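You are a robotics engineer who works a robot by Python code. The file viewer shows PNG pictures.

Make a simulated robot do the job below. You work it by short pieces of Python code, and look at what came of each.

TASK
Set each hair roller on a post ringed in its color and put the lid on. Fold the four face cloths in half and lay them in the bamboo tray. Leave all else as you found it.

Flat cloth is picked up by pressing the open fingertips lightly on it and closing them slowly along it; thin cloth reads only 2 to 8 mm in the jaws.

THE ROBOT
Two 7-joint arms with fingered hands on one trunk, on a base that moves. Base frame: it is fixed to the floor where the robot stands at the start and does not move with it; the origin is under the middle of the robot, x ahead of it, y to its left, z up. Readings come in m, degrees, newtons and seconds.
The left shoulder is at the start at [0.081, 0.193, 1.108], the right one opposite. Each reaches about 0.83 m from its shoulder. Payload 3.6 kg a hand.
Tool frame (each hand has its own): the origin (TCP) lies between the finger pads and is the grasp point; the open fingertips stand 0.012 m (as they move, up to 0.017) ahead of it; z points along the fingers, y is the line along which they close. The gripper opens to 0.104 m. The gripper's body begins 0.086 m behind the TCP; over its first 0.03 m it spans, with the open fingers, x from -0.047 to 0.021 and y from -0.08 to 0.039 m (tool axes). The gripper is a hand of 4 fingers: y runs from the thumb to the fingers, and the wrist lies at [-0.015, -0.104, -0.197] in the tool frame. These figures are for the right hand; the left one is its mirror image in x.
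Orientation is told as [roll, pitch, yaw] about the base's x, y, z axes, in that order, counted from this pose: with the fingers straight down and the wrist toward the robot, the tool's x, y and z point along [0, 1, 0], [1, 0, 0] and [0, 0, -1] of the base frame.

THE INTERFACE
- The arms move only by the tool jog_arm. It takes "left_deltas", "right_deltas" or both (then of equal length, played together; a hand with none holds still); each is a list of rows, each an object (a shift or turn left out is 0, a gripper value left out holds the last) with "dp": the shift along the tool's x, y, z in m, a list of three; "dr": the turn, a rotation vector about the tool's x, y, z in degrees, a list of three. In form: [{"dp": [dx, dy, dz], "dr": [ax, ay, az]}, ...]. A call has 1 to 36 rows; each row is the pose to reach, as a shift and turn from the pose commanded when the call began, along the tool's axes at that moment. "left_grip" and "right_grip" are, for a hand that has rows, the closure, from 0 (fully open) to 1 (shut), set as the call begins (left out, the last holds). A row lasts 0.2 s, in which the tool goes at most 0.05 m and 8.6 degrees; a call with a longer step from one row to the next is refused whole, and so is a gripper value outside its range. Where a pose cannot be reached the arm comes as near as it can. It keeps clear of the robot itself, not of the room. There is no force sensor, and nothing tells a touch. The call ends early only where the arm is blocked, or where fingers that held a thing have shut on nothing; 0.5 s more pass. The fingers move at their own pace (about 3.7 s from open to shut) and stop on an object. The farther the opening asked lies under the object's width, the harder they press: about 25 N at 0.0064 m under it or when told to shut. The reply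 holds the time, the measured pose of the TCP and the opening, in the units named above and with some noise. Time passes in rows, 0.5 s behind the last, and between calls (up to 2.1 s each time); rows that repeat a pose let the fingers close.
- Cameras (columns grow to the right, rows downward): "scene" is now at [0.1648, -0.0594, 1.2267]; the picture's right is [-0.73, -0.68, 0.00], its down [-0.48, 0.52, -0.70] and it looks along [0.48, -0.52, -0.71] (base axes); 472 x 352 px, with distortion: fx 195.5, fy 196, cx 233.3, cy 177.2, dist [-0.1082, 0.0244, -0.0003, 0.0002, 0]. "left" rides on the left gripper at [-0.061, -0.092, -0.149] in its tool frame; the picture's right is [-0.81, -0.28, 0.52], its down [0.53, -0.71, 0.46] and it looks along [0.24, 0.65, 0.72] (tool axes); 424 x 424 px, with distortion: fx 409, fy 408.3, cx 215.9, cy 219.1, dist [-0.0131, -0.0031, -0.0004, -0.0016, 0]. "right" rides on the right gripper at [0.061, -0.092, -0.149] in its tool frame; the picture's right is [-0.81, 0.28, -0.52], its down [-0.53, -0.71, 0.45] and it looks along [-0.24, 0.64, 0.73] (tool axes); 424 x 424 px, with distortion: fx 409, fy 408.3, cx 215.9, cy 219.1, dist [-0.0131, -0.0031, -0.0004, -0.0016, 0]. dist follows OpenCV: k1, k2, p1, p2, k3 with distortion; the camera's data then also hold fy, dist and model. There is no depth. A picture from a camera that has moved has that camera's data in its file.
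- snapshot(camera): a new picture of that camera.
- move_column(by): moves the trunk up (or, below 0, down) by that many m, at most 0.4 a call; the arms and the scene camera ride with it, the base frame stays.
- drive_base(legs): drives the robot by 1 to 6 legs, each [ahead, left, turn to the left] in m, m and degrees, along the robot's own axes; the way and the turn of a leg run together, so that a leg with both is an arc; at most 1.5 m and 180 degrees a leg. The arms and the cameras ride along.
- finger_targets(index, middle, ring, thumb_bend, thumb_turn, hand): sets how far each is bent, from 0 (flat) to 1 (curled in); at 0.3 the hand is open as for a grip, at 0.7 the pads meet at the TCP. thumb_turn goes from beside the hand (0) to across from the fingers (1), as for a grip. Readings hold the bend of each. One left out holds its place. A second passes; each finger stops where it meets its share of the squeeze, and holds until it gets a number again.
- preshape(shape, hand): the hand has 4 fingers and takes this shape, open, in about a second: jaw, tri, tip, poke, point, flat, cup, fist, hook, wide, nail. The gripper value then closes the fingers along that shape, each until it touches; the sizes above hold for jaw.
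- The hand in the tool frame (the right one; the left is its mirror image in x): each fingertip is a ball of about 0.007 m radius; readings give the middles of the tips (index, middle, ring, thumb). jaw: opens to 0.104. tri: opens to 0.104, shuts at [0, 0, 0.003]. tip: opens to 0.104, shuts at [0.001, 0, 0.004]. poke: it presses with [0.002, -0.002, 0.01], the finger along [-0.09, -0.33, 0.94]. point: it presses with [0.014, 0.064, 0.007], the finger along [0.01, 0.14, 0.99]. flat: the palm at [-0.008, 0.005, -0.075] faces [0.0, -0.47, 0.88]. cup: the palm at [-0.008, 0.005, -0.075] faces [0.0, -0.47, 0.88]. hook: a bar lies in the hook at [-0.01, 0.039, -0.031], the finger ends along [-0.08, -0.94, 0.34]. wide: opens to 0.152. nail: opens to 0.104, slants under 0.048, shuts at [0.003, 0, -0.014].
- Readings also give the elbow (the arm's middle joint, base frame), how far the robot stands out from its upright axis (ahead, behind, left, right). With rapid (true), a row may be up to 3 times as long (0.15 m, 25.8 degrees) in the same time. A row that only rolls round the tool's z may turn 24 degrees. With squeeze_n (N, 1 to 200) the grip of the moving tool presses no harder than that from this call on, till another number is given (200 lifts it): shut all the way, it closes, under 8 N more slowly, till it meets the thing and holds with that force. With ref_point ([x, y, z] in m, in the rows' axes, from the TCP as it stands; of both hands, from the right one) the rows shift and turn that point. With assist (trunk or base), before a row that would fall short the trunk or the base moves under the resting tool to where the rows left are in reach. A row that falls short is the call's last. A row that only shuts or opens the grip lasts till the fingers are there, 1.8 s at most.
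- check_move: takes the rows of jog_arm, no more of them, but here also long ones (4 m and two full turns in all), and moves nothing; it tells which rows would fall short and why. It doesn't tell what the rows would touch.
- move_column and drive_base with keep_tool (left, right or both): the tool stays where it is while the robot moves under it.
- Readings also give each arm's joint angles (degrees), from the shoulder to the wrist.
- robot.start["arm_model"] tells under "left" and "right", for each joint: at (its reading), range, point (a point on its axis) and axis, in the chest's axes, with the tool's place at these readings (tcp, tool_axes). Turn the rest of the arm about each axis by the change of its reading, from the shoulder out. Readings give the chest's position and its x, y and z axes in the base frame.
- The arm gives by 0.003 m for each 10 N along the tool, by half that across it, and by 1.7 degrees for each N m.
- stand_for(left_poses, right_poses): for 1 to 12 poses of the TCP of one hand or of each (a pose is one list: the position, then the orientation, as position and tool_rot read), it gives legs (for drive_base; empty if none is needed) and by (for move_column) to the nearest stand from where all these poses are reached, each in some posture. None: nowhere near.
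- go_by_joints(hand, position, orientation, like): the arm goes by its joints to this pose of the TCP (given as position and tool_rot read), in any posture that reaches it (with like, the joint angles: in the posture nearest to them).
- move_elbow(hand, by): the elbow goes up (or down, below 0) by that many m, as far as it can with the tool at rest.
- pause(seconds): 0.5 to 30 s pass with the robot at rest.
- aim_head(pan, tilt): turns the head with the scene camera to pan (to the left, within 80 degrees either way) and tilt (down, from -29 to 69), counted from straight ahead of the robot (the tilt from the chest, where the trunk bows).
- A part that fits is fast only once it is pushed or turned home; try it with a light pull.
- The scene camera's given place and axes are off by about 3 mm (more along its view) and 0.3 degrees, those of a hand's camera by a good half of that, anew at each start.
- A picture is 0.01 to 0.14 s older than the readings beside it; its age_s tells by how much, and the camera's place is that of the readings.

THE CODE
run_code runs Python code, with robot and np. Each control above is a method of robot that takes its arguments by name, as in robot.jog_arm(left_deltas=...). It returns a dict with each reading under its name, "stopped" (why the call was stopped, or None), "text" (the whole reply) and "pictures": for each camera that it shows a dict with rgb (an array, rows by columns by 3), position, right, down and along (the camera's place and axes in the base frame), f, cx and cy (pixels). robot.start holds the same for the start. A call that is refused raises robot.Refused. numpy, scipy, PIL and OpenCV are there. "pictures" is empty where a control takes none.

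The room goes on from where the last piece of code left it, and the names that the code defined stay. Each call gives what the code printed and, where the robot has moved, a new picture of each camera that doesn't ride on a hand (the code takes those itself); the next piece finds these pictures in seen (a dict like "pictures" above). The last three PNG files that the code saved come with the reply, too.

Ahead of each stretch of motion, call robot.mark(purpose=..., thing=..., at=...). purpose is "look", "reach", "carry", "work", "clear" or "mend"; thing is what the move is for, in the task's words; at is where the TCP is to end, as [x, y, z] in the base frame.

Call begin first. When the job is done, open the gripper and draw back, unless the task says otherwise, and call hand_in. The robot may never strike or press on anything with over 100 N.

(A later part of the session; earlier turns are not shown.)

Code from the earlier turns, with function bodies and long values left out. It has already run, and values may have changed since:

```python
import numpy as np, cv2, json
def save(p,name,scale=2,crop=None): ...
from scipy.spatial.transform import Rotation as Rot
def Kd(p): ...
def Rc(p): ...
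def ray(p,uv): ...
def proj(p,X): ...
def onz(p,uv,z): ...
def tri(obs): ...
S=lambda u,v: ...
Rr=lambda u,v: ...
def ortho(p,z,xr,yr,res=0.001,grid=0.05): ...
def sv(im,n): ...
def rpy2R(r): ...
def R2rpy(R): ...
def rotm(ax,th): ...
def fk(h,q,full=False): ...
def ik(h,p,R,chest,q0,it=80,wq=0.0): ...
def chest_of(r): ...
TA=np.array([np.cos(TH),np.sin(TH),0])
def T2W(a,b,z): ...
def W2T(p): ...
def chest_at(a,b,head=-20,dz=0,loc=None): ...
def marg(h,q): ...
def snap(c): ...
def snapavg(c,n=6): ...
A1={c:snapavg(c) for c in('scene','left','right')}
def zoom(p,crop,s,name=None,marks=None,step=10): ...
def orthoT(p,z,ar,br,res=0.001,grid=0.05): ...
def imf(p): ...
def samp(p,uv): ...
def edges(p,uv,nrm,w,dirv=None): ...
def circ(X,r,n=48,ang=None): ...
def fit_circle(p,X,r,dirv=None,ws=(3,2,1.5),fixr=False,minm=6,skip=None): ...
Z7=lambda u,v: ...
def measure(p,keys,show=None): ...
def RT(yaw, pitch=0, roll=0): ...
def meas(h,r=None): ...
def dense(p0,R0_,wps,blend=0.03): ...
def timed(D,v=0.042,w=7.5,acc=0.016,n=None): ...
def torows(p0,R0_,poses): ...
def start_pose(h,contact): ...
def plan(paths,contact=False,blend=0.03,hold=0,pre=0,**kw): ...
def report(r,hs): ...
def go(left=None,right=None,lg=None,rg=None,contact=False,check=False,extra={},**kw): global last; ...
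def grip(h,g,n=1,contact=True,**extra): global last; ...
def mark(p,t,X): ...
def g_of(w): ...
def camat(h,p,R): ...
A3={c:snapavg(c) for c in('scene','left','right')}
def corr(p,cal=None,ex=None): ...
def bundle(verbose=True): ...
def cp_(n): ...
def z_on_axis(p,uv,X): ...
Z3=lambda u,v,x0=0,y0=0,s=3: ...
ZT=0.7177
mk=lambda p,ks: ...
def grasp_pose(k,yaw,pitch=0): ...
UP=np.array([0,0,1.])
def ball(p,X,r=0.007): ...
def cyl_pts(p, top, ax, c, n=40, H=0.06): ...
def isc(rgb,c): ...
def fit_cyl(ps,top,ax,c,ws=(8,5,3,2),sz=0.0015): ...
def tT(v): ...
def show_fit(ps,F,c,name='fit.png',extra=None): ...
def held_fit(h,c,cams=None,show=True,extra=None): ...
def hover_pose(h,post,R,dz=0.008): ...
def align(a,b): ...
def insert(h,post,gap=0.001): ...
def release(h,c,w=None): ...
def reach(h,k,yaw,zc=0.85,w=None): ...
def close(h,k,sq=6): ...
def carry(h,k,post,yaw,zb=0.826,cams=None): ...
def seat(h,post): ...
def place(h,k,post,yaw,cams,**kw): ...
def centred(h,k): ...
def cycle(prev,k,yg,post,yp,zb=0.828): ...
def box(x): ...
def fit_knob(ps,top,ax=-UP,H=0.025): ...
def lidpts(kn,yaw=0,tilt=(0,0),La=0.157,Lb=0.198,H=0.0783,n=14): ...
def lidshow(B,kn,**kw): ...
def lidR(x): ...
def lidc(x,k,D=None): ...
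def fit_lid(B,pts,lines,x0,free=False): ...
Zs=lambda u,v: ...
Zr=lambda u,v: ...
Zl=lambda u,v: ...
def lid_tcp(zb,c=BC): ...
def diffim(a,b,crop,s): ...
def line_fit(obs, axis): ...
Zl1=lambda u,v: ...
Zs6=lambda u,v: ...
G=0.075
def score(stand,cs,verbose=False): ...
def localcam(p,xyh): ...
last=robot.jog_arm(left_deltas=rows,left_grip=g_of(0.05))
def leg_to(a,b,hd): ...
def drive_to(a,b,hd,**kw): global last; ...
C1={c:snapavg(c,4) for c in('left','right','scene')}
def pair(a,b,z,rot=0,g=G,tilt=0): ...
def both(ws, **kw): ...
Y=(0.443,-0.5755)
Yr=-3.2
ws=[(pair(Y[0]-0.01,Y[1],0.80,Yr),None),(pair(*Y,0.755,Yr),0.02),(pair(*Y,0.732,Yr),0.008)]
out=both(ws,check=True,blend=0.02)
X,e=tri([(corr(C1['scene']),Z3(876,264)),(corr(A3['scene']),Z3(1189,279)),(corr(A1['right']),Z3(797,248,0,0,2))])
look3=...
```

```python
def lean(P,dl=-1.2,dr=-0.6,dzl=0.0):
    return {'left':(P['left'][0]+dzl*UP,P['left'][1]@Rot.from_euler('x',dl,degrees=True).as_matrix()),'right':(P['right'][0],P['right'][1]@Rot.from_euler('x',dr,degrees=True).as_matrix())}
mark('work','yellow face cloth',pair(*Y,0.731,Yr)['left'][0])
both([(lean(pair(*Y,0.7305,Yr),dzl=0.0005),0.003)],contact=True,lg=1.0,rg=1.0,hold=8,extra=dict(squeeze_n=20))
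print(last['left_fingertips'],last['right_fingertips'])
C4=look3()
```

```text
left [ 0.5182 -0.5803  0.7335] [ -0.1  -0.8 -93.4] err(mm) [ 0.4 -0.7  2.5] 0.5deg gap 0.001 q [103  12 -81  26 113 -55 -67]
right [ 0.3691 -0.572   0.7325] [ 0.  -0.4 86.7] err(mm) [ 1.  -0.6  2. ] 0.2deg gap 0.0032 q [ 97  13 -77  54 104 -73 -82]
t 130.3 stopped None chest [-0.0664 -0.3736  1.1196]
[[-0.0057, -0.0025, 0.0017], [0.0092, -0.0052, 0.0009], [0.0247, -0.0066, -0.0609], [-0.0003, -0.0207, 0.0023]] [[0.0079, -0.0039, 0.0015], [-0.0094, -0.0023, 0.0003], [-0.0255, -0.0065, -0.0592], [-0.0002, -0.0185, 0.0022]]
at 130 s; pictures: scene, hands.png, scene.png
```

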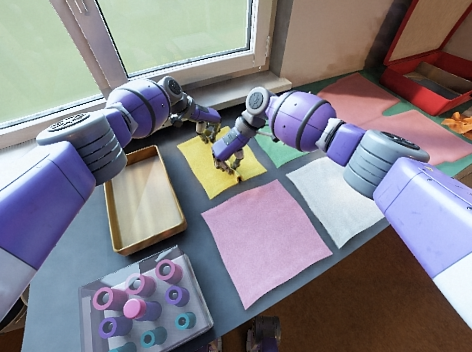

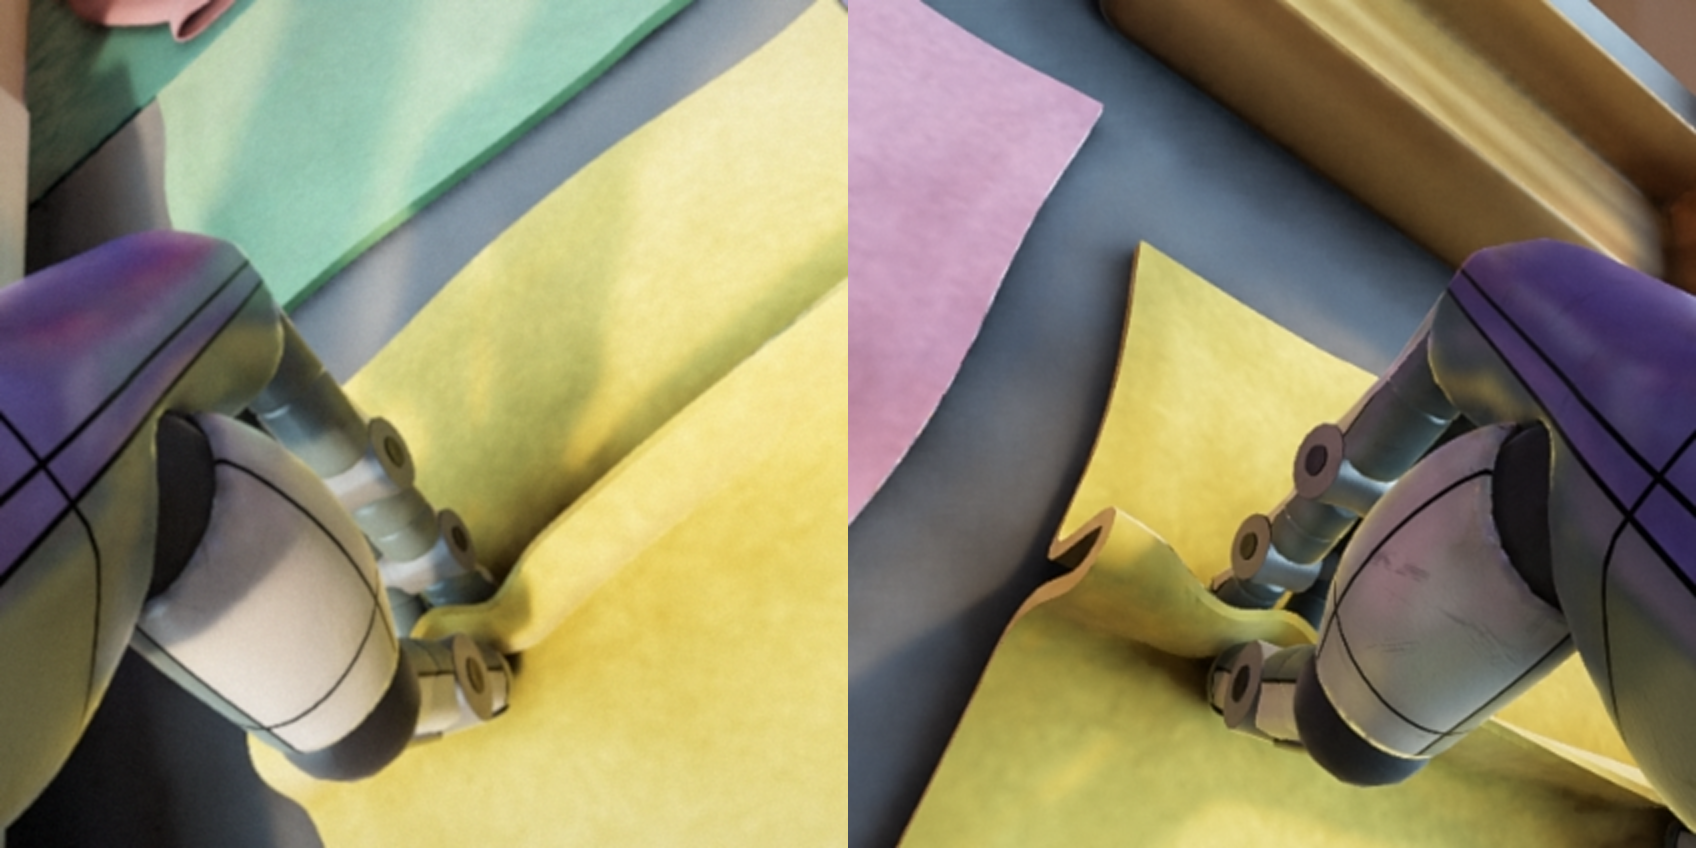

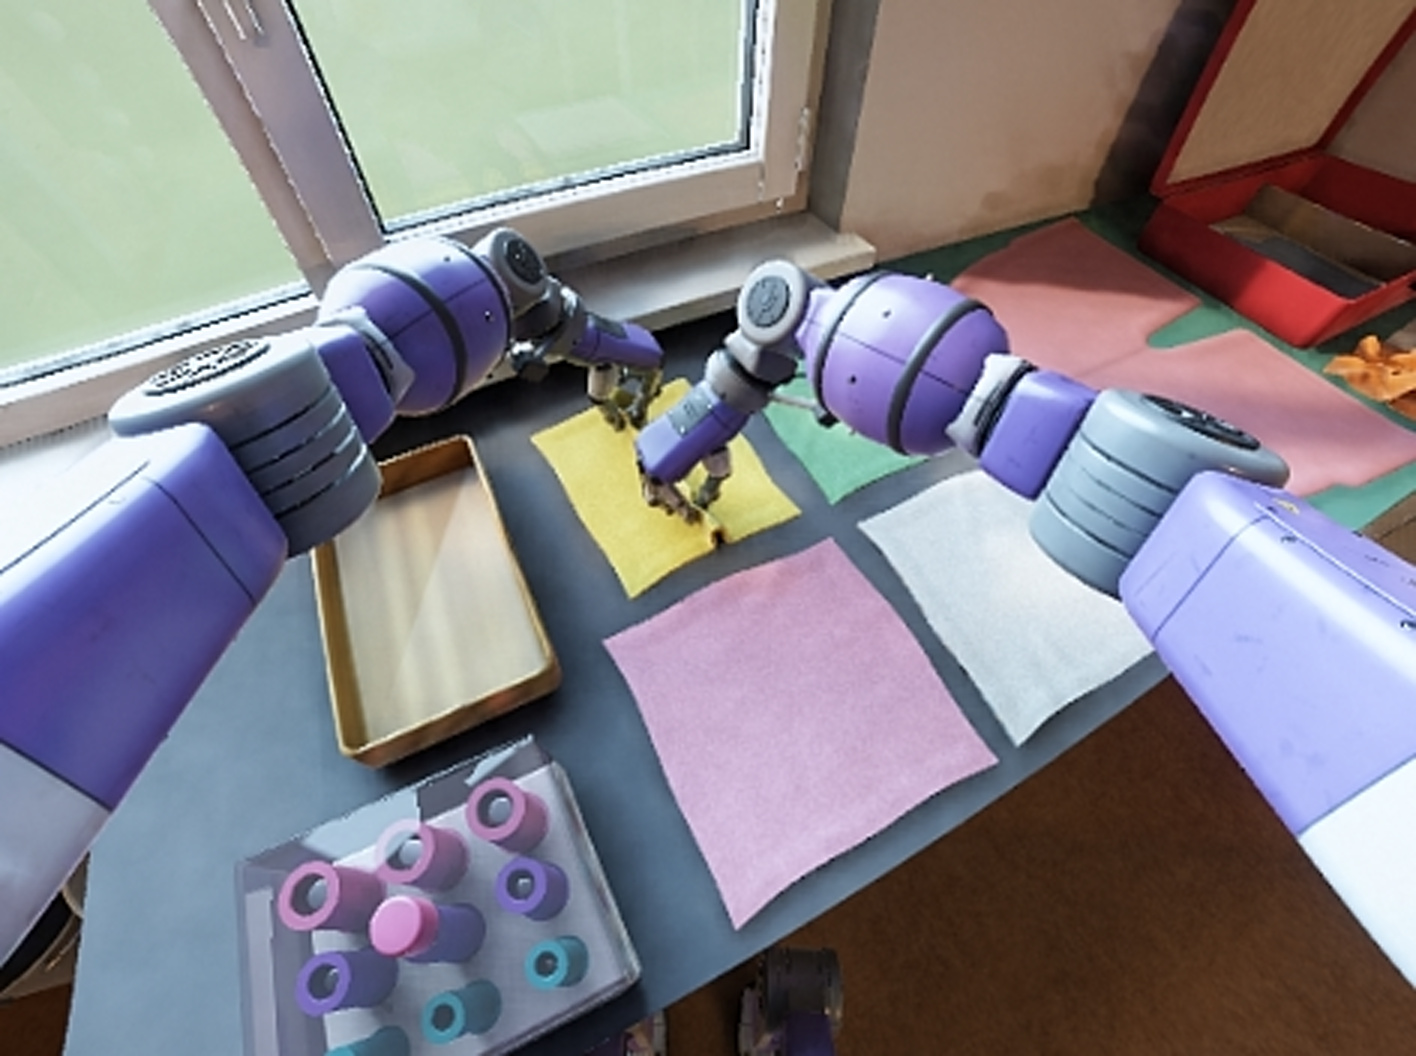

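```python
def pinch(h):
    t=np.array(last[h+'_fingertips']);return (t[0]+t[1]+2*t[3])/4
for h in('left','right'):
    pm,Rm=meas(h);print(h,pinch(h),W2T(pm+Rm@pinch(h)))
sv(np.hstack([orthoT(corr(C4[c]),ZT+0.004,(0.27,0.62),(-0.75,-0.40),0.0007,0.02) for c in('scene','left','right')]),'c.png')
```

```text
left [ 0.0007 -0.0123  0.0018] [ 0.5197 -0.5682  0.7315]
right [-0.0005 -0.0108  0.0016] [ 0.3689 -0.5828  0.7309]
at 130 s; pictures: c.png
```

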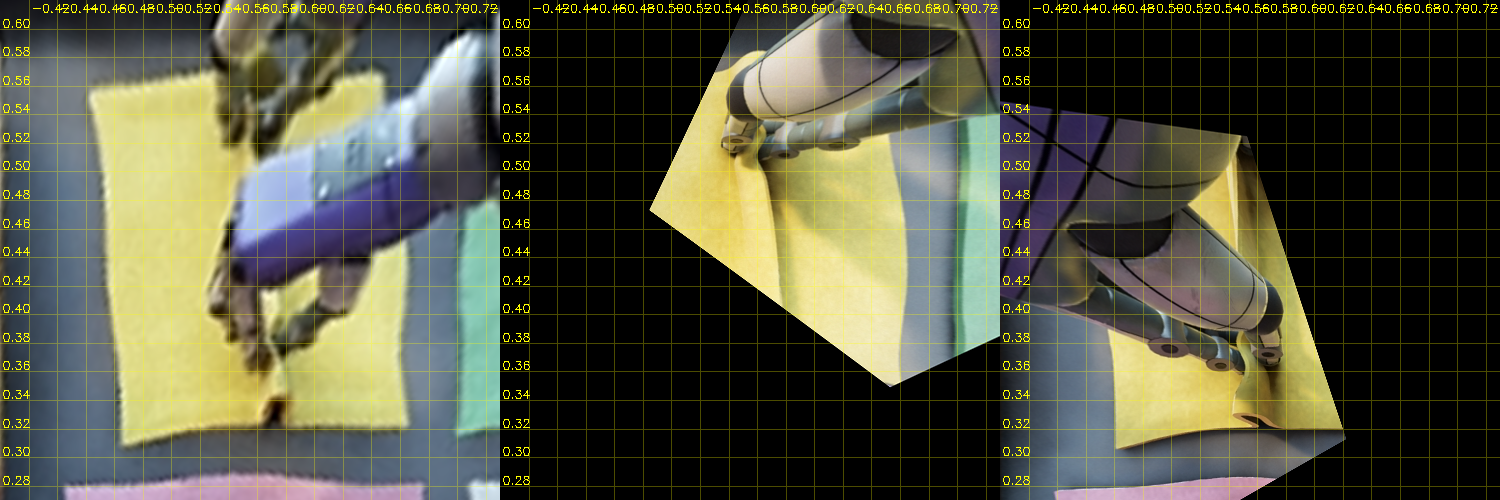

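```python
def ppair(a,b,z,rot=0,g=None,tilt=0):
    P=pair(a,b,z,rot,g or GP,tilt)
    return {h:(P[h][0]-P[h][1]@PO[h],P[h][1]) for h in P}
def read_pinch():
    global PO,GP
    PO={h:pinch(h) for h in('left','right')};X={h:W2T(meas(h)[0]+meas(h)[1]@PO[h]) for h in PO}
    d=X['left']-X['right'];c=(X['left']+X['right'])/2
    print('pinch centre',c,'dist',np.linalg.norm(d).round(4),'rot',np.degrees(np.arctan2(d[1],d[0])).round(1),PO)
    return c,np.linalg.norm(d)/2,np.degrees(np.arctan2(d[1],d[0]))
c,GP,rot=read_pinch();GP-=0.0005
mark('work','yellow face cloth',ppair(0.41,-0.555,0.85)['left'][0])
both([(ppair(c[0],c[1],0.765,rot*0.7),0.012),(ppair(c[0]-0.01,c[1],0.825,rot*0.2),0.02),(ppair(0.41,-0.555,0.85),0.02)],contact=True,blend=0.015)
read_pinch();C5=look3()
```

```text
pinch centre [ 0.4443 -0.5755  0.7312] dist 0.1515 rot 5.5 {'left': array([ 0.0007, -0.0123,  0.0018]), 'right': array([-0.0005, -0.0108,  0.0016])}
left [ 0.4851 -0.5679  0.8513] [ -0.2  -0.2 -90.1] err(mm) [ 0.6 -0.7 -0.5] 0.3deg gap 0.0 q [115  30 -89  67 105 -53 -34]
right [ 0.3351 -0.5455  0.8514] [ 0.1 -0.4 90.1] err(mm) [ 0.8 -1.3 -0.1] 0.4deg gap 0.0 q [105  21 -74  79 106 -78 -64]
t 132.9 stopped None chest [-0.0655 -0.3744  1.1189]
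pinch centre [ 0.4102 -0.5557  0.8492] dist 0.1493 rot -0.4 {'left': array([-0.0003, -0.0117,  0.0023]), 'right': array([-0.0005, -0.0097,  0.0019])}
at 133 s; pictures: scene, hands.png, scene.png
```

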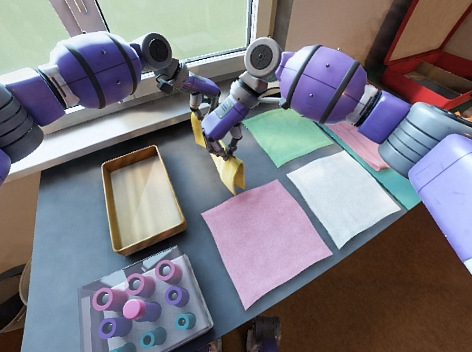

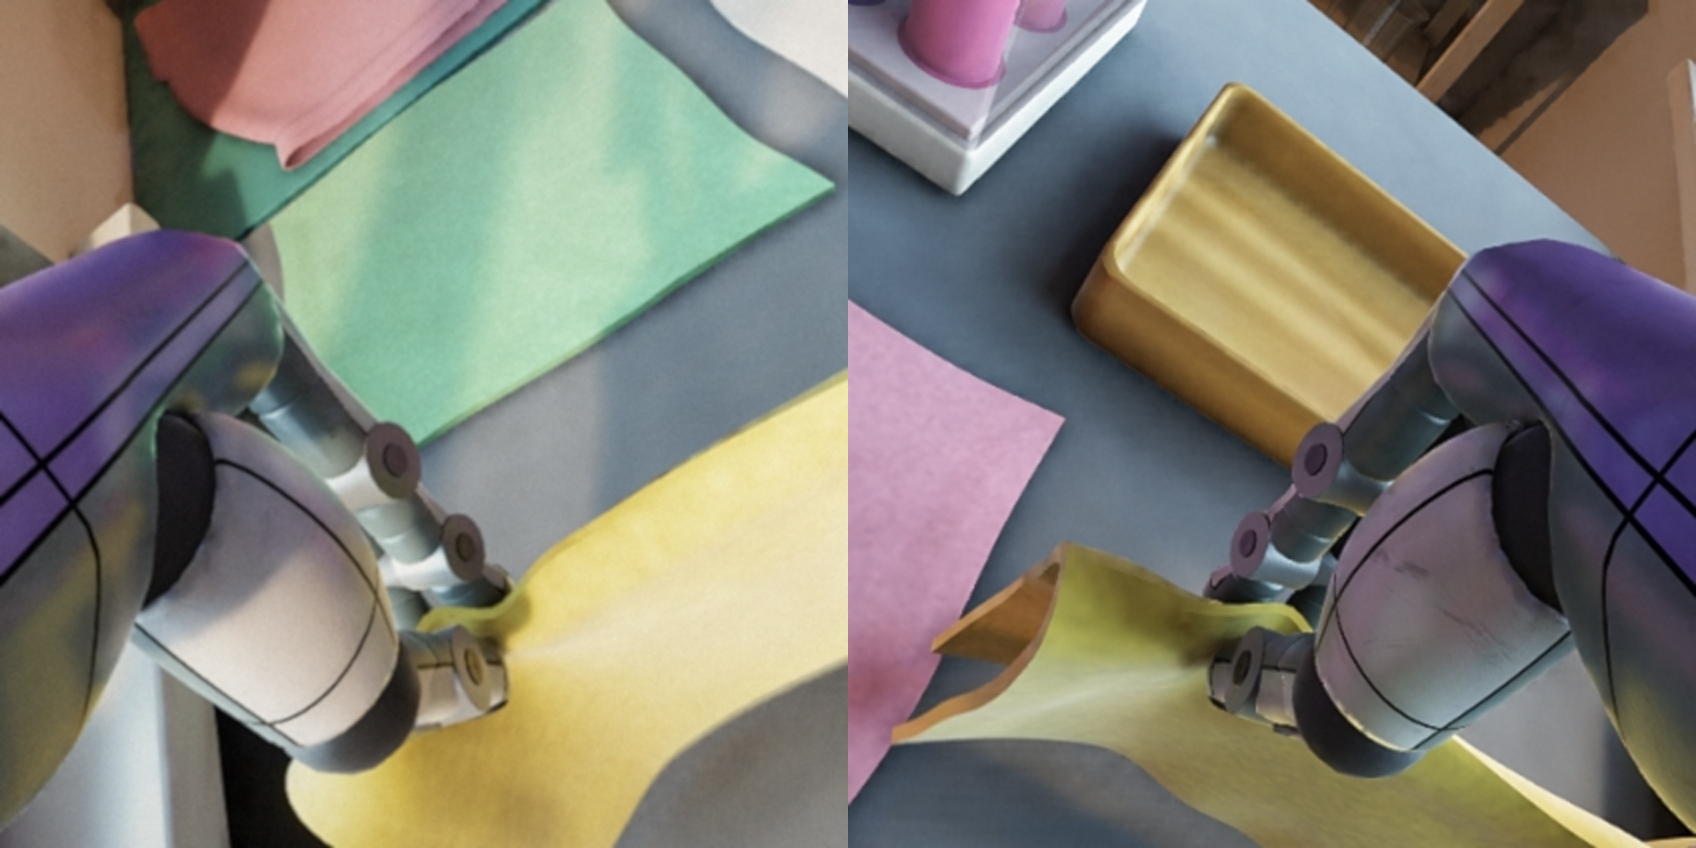

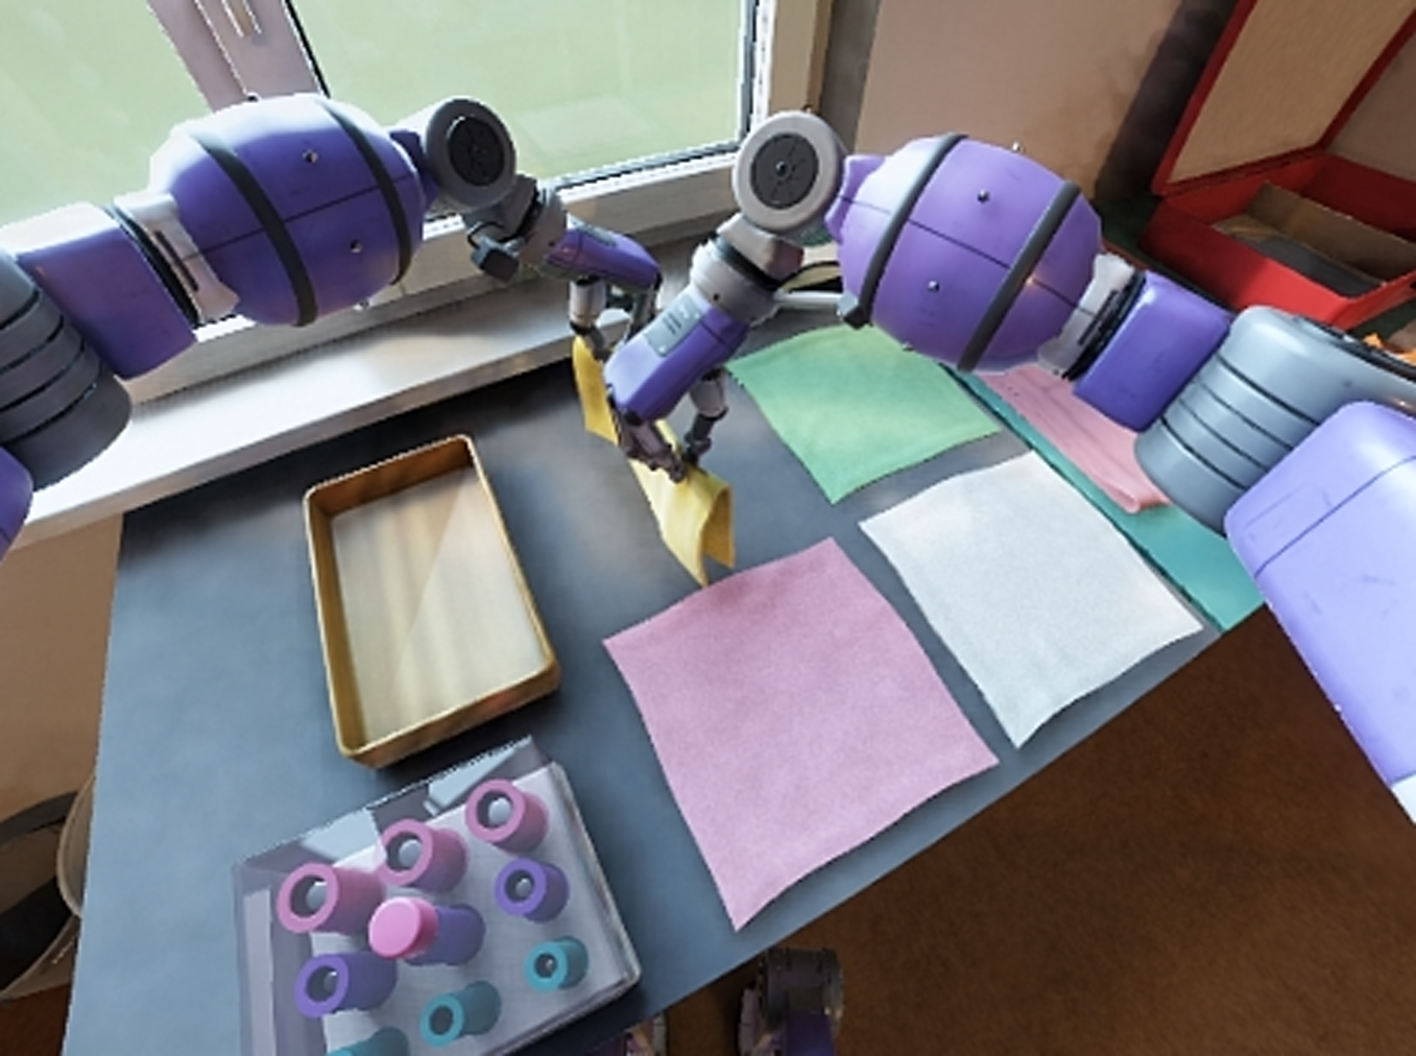

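```python
def lay(dz=0.0,bend=-0.277,a=0.404,pre=[]):
    ws=pre+[(ppair(a,-0.43,0.836),0.03),(ppair(a,-0.35,0.806+dz*0.6),0.022),(ppair(a,-0.303,0.775+dz),0.015),(ppair(a,bend,0.757+dz),0.01)]
    return ws
ws=lay();mark('carry','yellow face cloth',ws[-1][0]['left'][0])
both(ws,blend=0.02)
read_pinch();C6=look3()
```

```text
left [ 0.4796 -0.2882  0.7609] [  0.    0.2 -90.1] err(mm) [0.1 0.5 1.7] 0.2deg gap 0.0 q [ 99  69 -87  85 118 -49 -64]
right [ 0.3292 -0.2674  0.7573] [-0.   0.4 90.2] err(mm) [ 0.9 -0.1 -1.6] 0.4deg gap 0.0 q [ 98 -14 -89  65  91 -58 -46]
t 136.5 stopped None chest [-0.0656 -0.3739  1.1196]
pinch centre [ 0.4045 -0.2768  0.7571] dist 0.1496 rot 0.2 {'left': array([-0.0003, -0.0117,  0.0023]), 'right': array([-0.0005, -0.0097,  0.0019])}
at 136 s; pictures: scene, hands.png, scene.png
```

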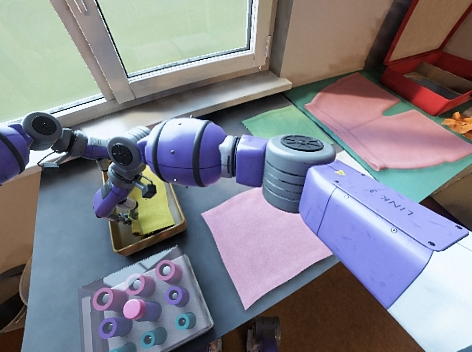

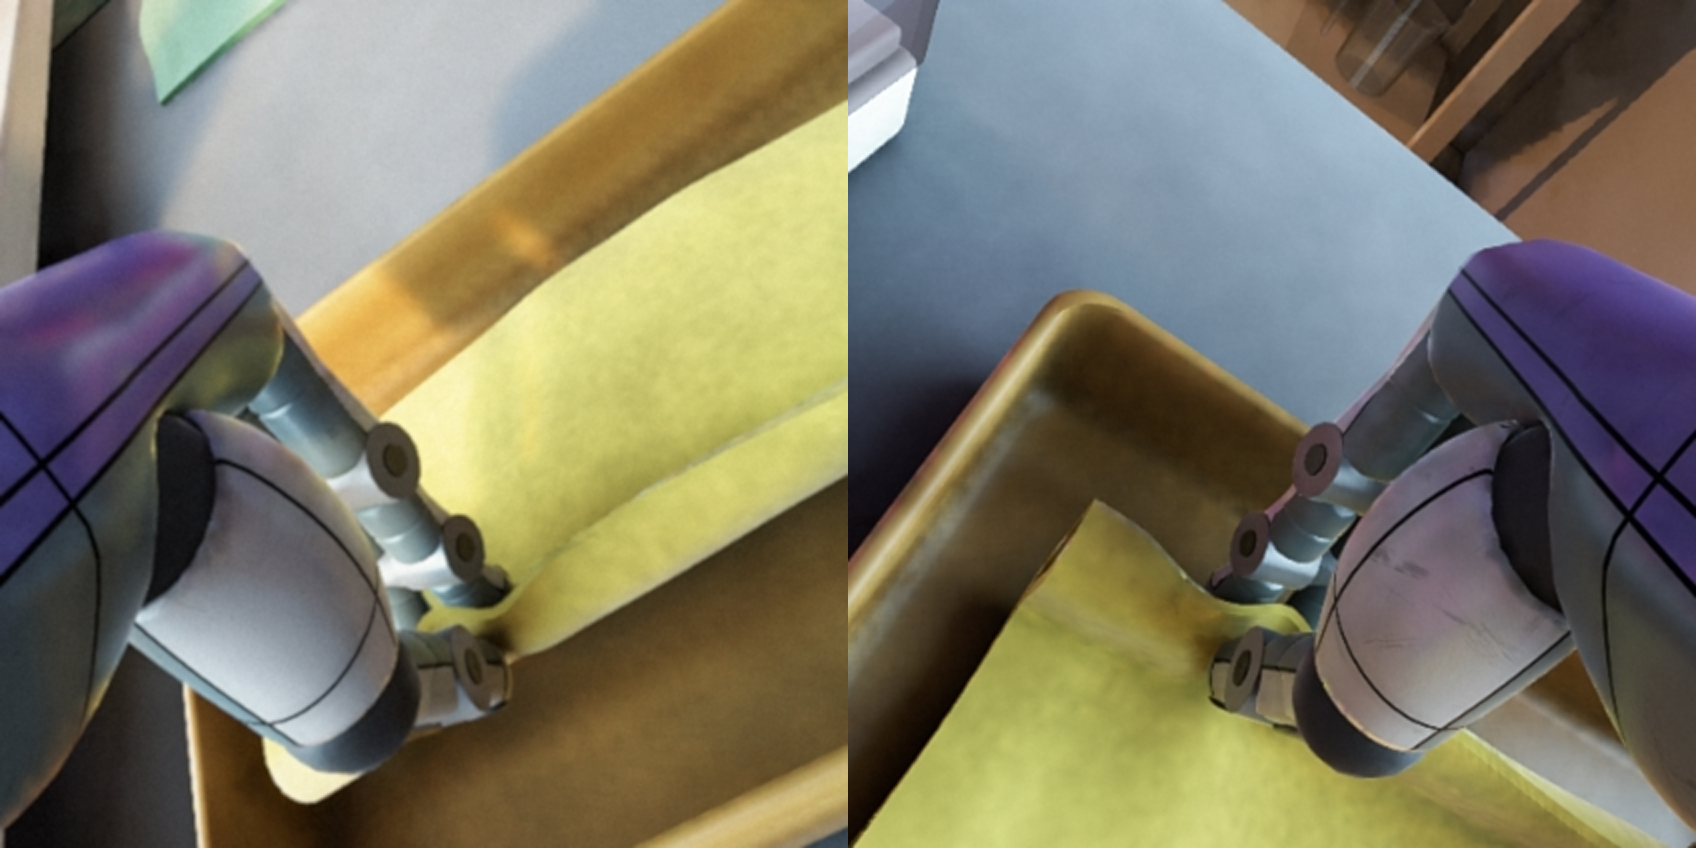

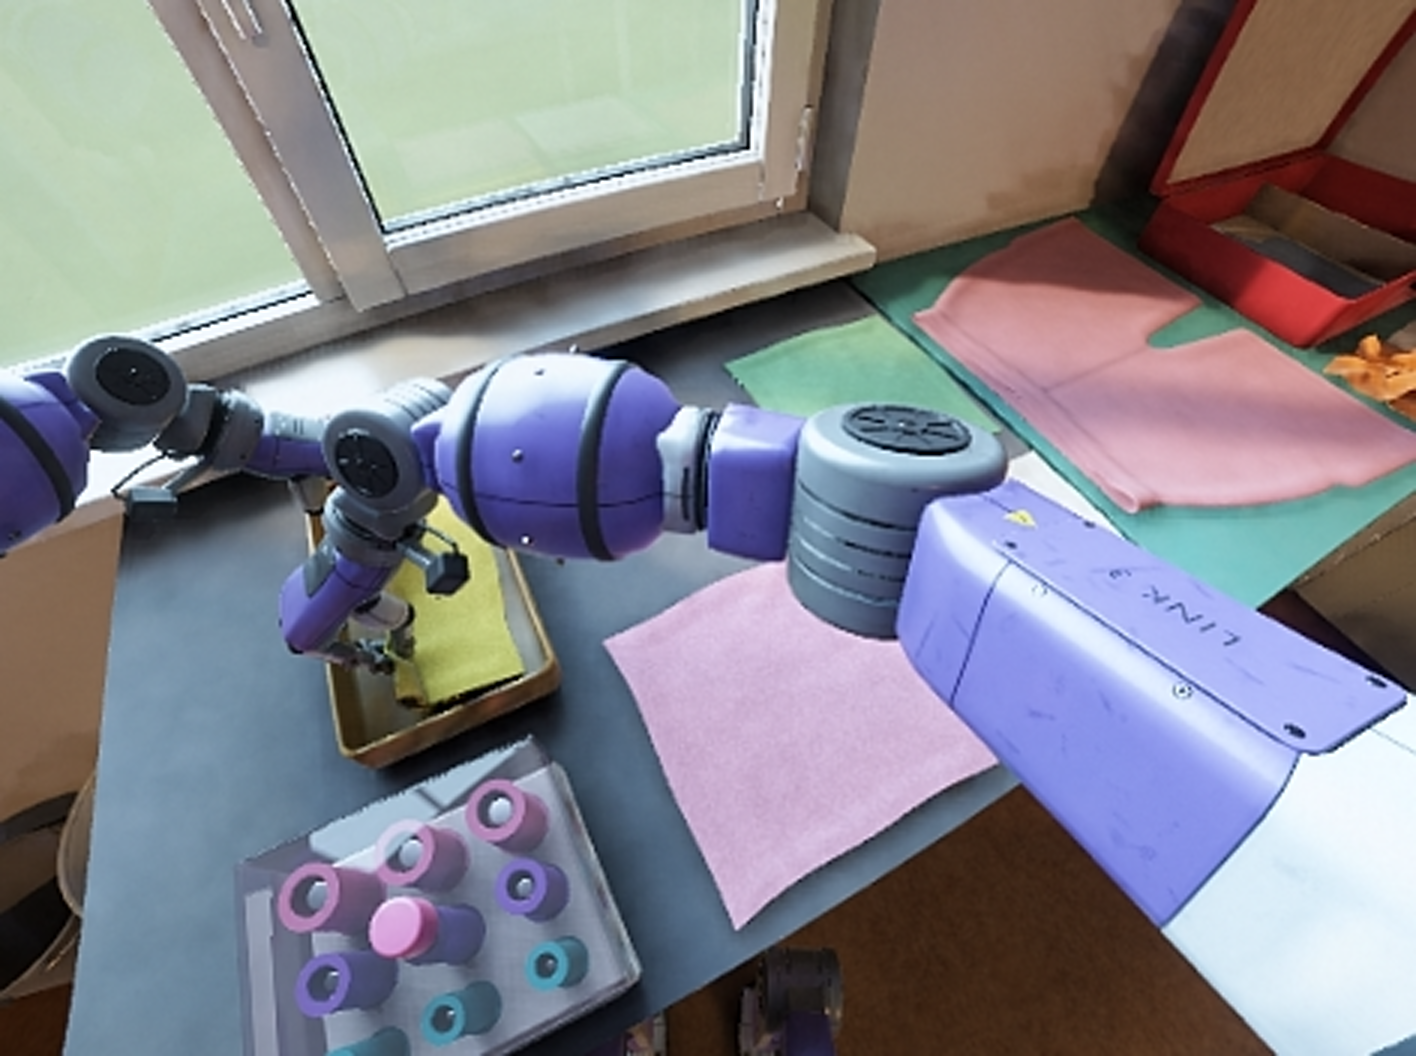

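```python
def letgo(up=0.06):
    P={h:meas(h) for h in('left','right')};mark('clear',CUR+' face cloth',P['left'][0]+up*UP)
    go(left=[(P['left'][0]+up*UP,P['left'][1],0.02)],right=[(P['right'][0]+up*UP,P['right'][1],0.02)],pre=4,lg=g_of(0.024),rg=g_of(0.024))
CUR='yellow';letgo();C7=look3()
```

```text
left [ 0.4789 -0.2885  0.8201] [  0.1   0.3 -90.1] err(mm) [-0.7 -0.4 -0.8] 0.1deg gap 0.0238 q [107  72 -87  90 117 -55 -58]
right [ 0.329  -0.2674  0.8173] [ 0.   0.3 90.1] err(mm) [-0.2  0.   0. ] 0.1deg gap 0.024 q [104 -13 -86  71  93 -62 -40]
t 139.2 stopped None chest [-0.0655 -0.3743  1.1187]
at 139 s; pictures: scene, hands.png, scene.png
```

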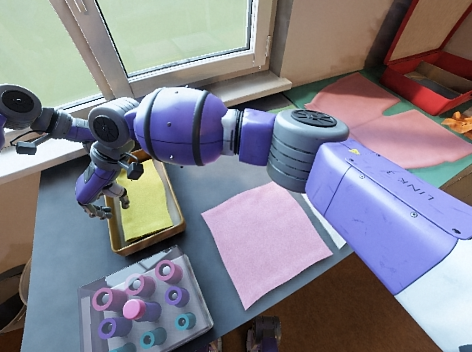

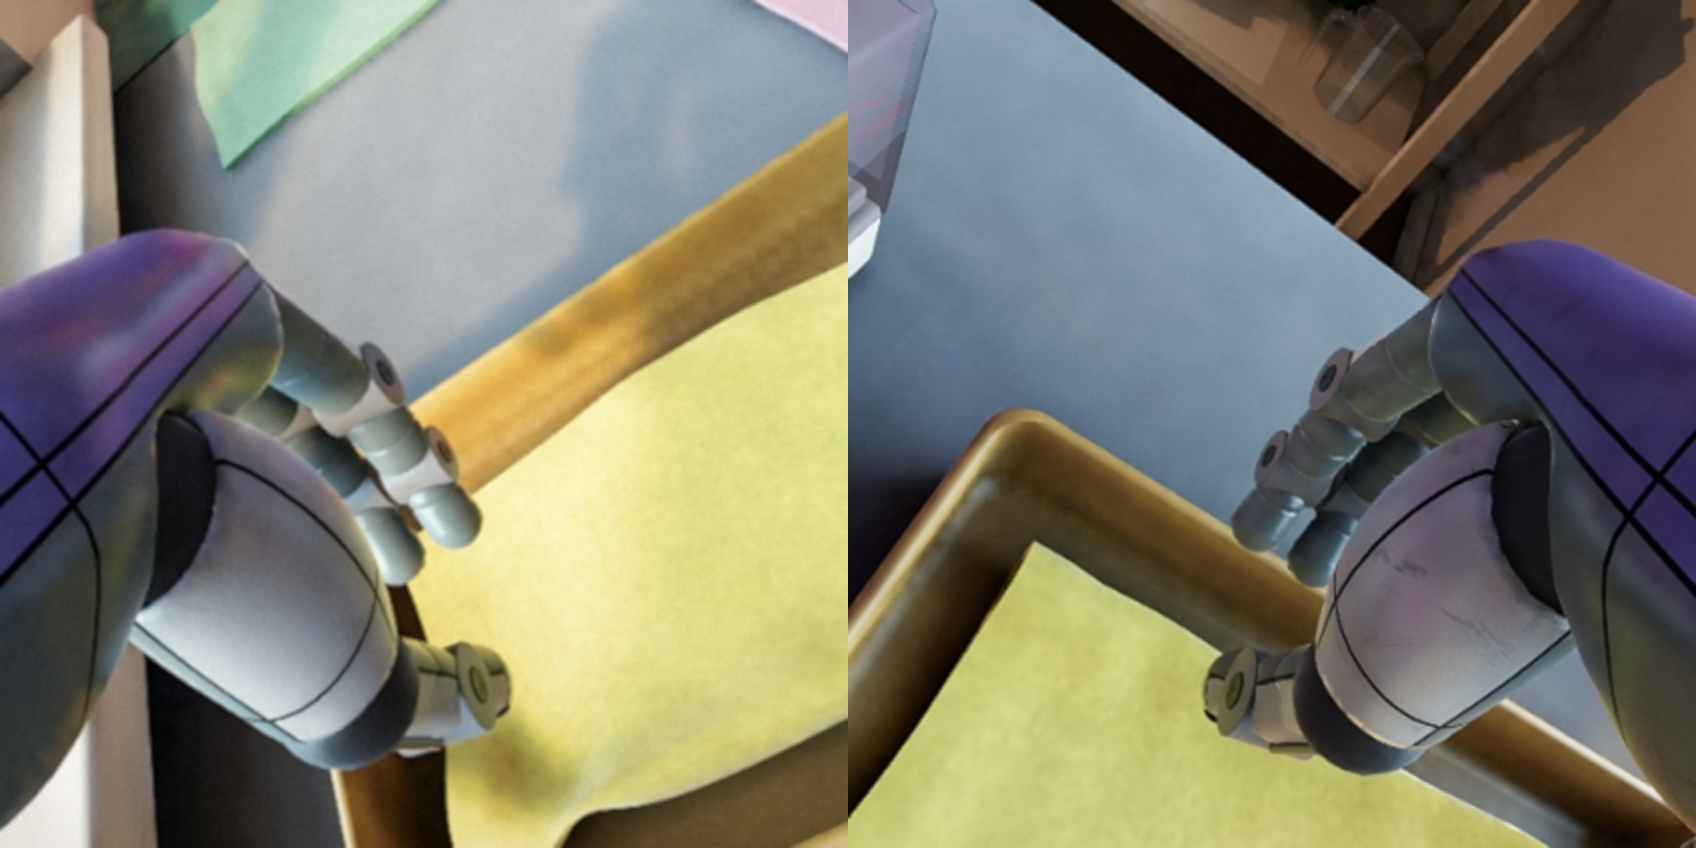

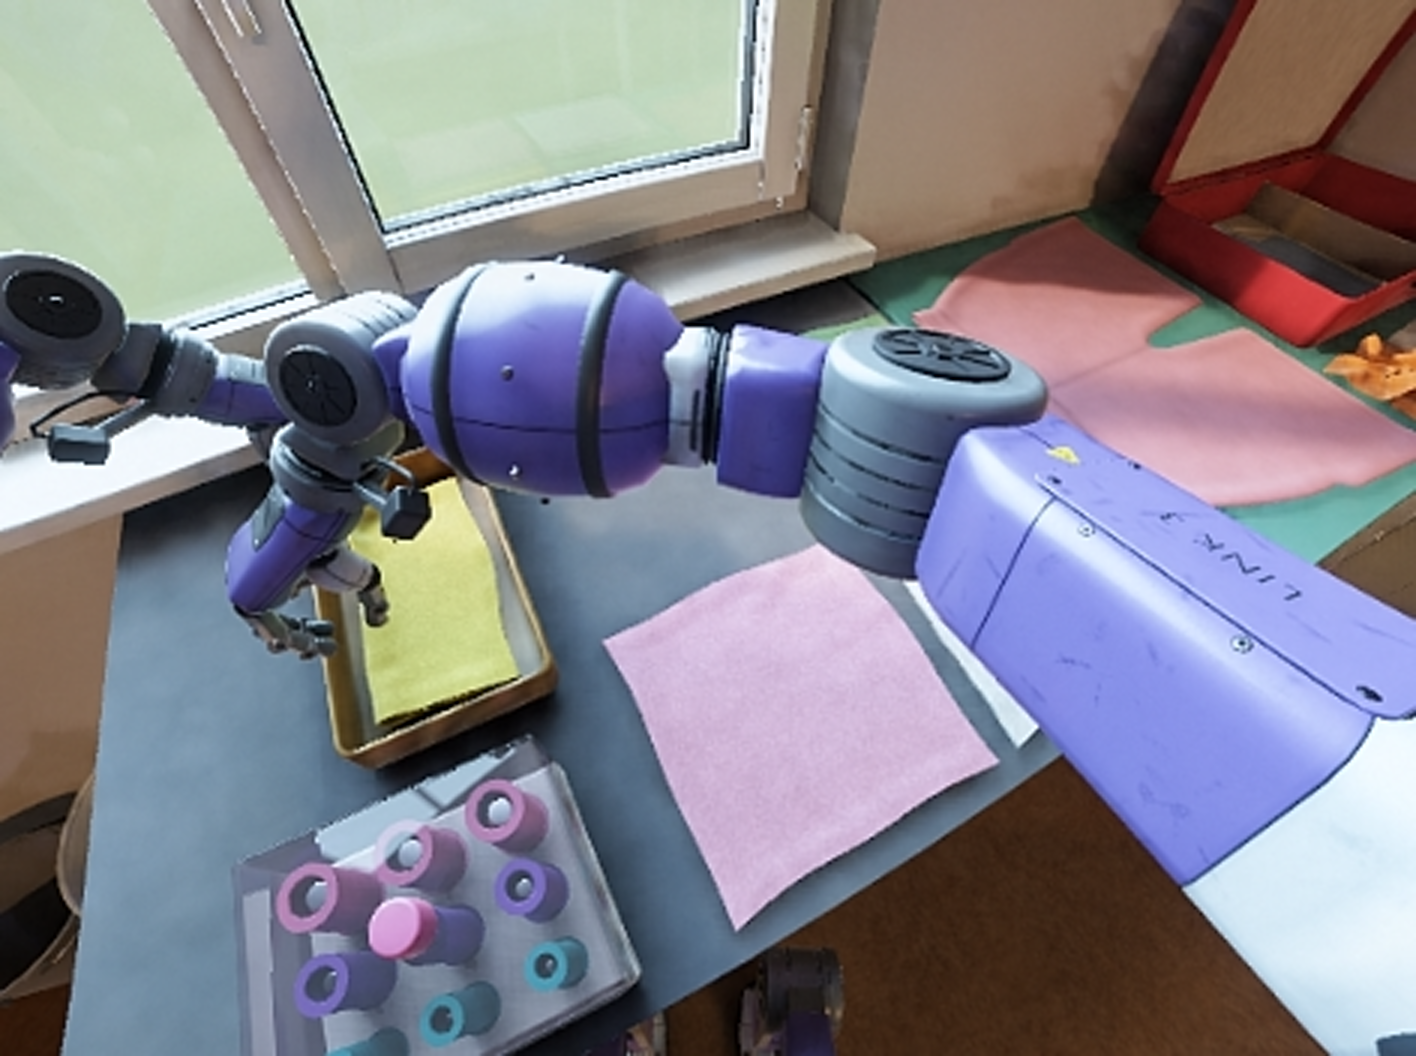

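```python
CUR='pink';K_=(0.1565,-0.5735);Kr=0.0
def press_pose(c,rot): return lean(pair(*c,0.7303,rot),dl=-1.0,dr=-0.6,dzl=0.0003)
ws=[(pair(0.37,-0.48,0.825),None),(pair(K_[0]+0.01,K_[1],0.785,Kr),None),(lean(pair(*K_,0.748,Kr),-1.0,-0.6),0.018),(press_pose(K_,Kr),0.006)]
both(ws,check=True,blend=[0.05,0.025,0.005])
mark('reach','pink face cloth',ws[-1][0]['left'][0])
both(ws,blend=[0.05,0.025,0.005],lg=g_of(0.051),rg=g_of(0.052))
print(last['left_fingertips'],last['right_fingertips'],W2T(last['left_elbow']),W2T(last['right_elbow']))
C8=look3()
sv(orthoT(corr(C8['scene']),0.732,(0.22,0.6),(-0.45,-0.18),0.0005,0.02),'c.png')
```

```text
16 rows; every row is in reach
left fingertips at the last pose, as now bent (base frame): [[0.483, -0.809, 0.727], [0.499, -0.815, 0.727], [0.523, -0.795, 0.786], [0.504, -0.775, 0.727]]
right fingertips at the last pose, as now bent (base frame): [[0.353, -0.719, 0.726], [0.37, -0.726, 0.726], [0.375, -0.756, 0.785], [0.348, -0.759, 0.727]]
left [ 0.2328 -0.575   0.7343] [  0.1  -0.9 -90. ] err(mm) [ 1.3 -1.5  3.7] 0.1deg gap 0.051 q [100  32 -99 113  44 -45  32]
right [ 0.0801 -0.5721  0.7334] [-0.2 -0.6 89.5] err(mm) [-1.4  1.4  3.1] 0.5deg gap 0.0517 q [ 85  61 -87 128  90 -55 -61]
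t 142.9 stopped None chest [-0.0663 -0.3737  1.1196]
[[-0.0086, 0.0324, 0.0038], [0.0095, 0.0314, 0.004], [0.0253, -0.0074, -0.0549], [-0.0007, -0.0347, 0.0033]] [[0.0092, 0.0319, 0.0043], [-0.0087, 0.0318, 0.0042], [-0.0246, -0.0063, -0.0554], [-0.0001, -0.0332, 0.0028]] [ 0.3287 -0.1985  0.998 ] [-0.1283 -0.8491  1.005 ]
at 143 s; pictures: scene, hands.png, scene.png, c.png
```

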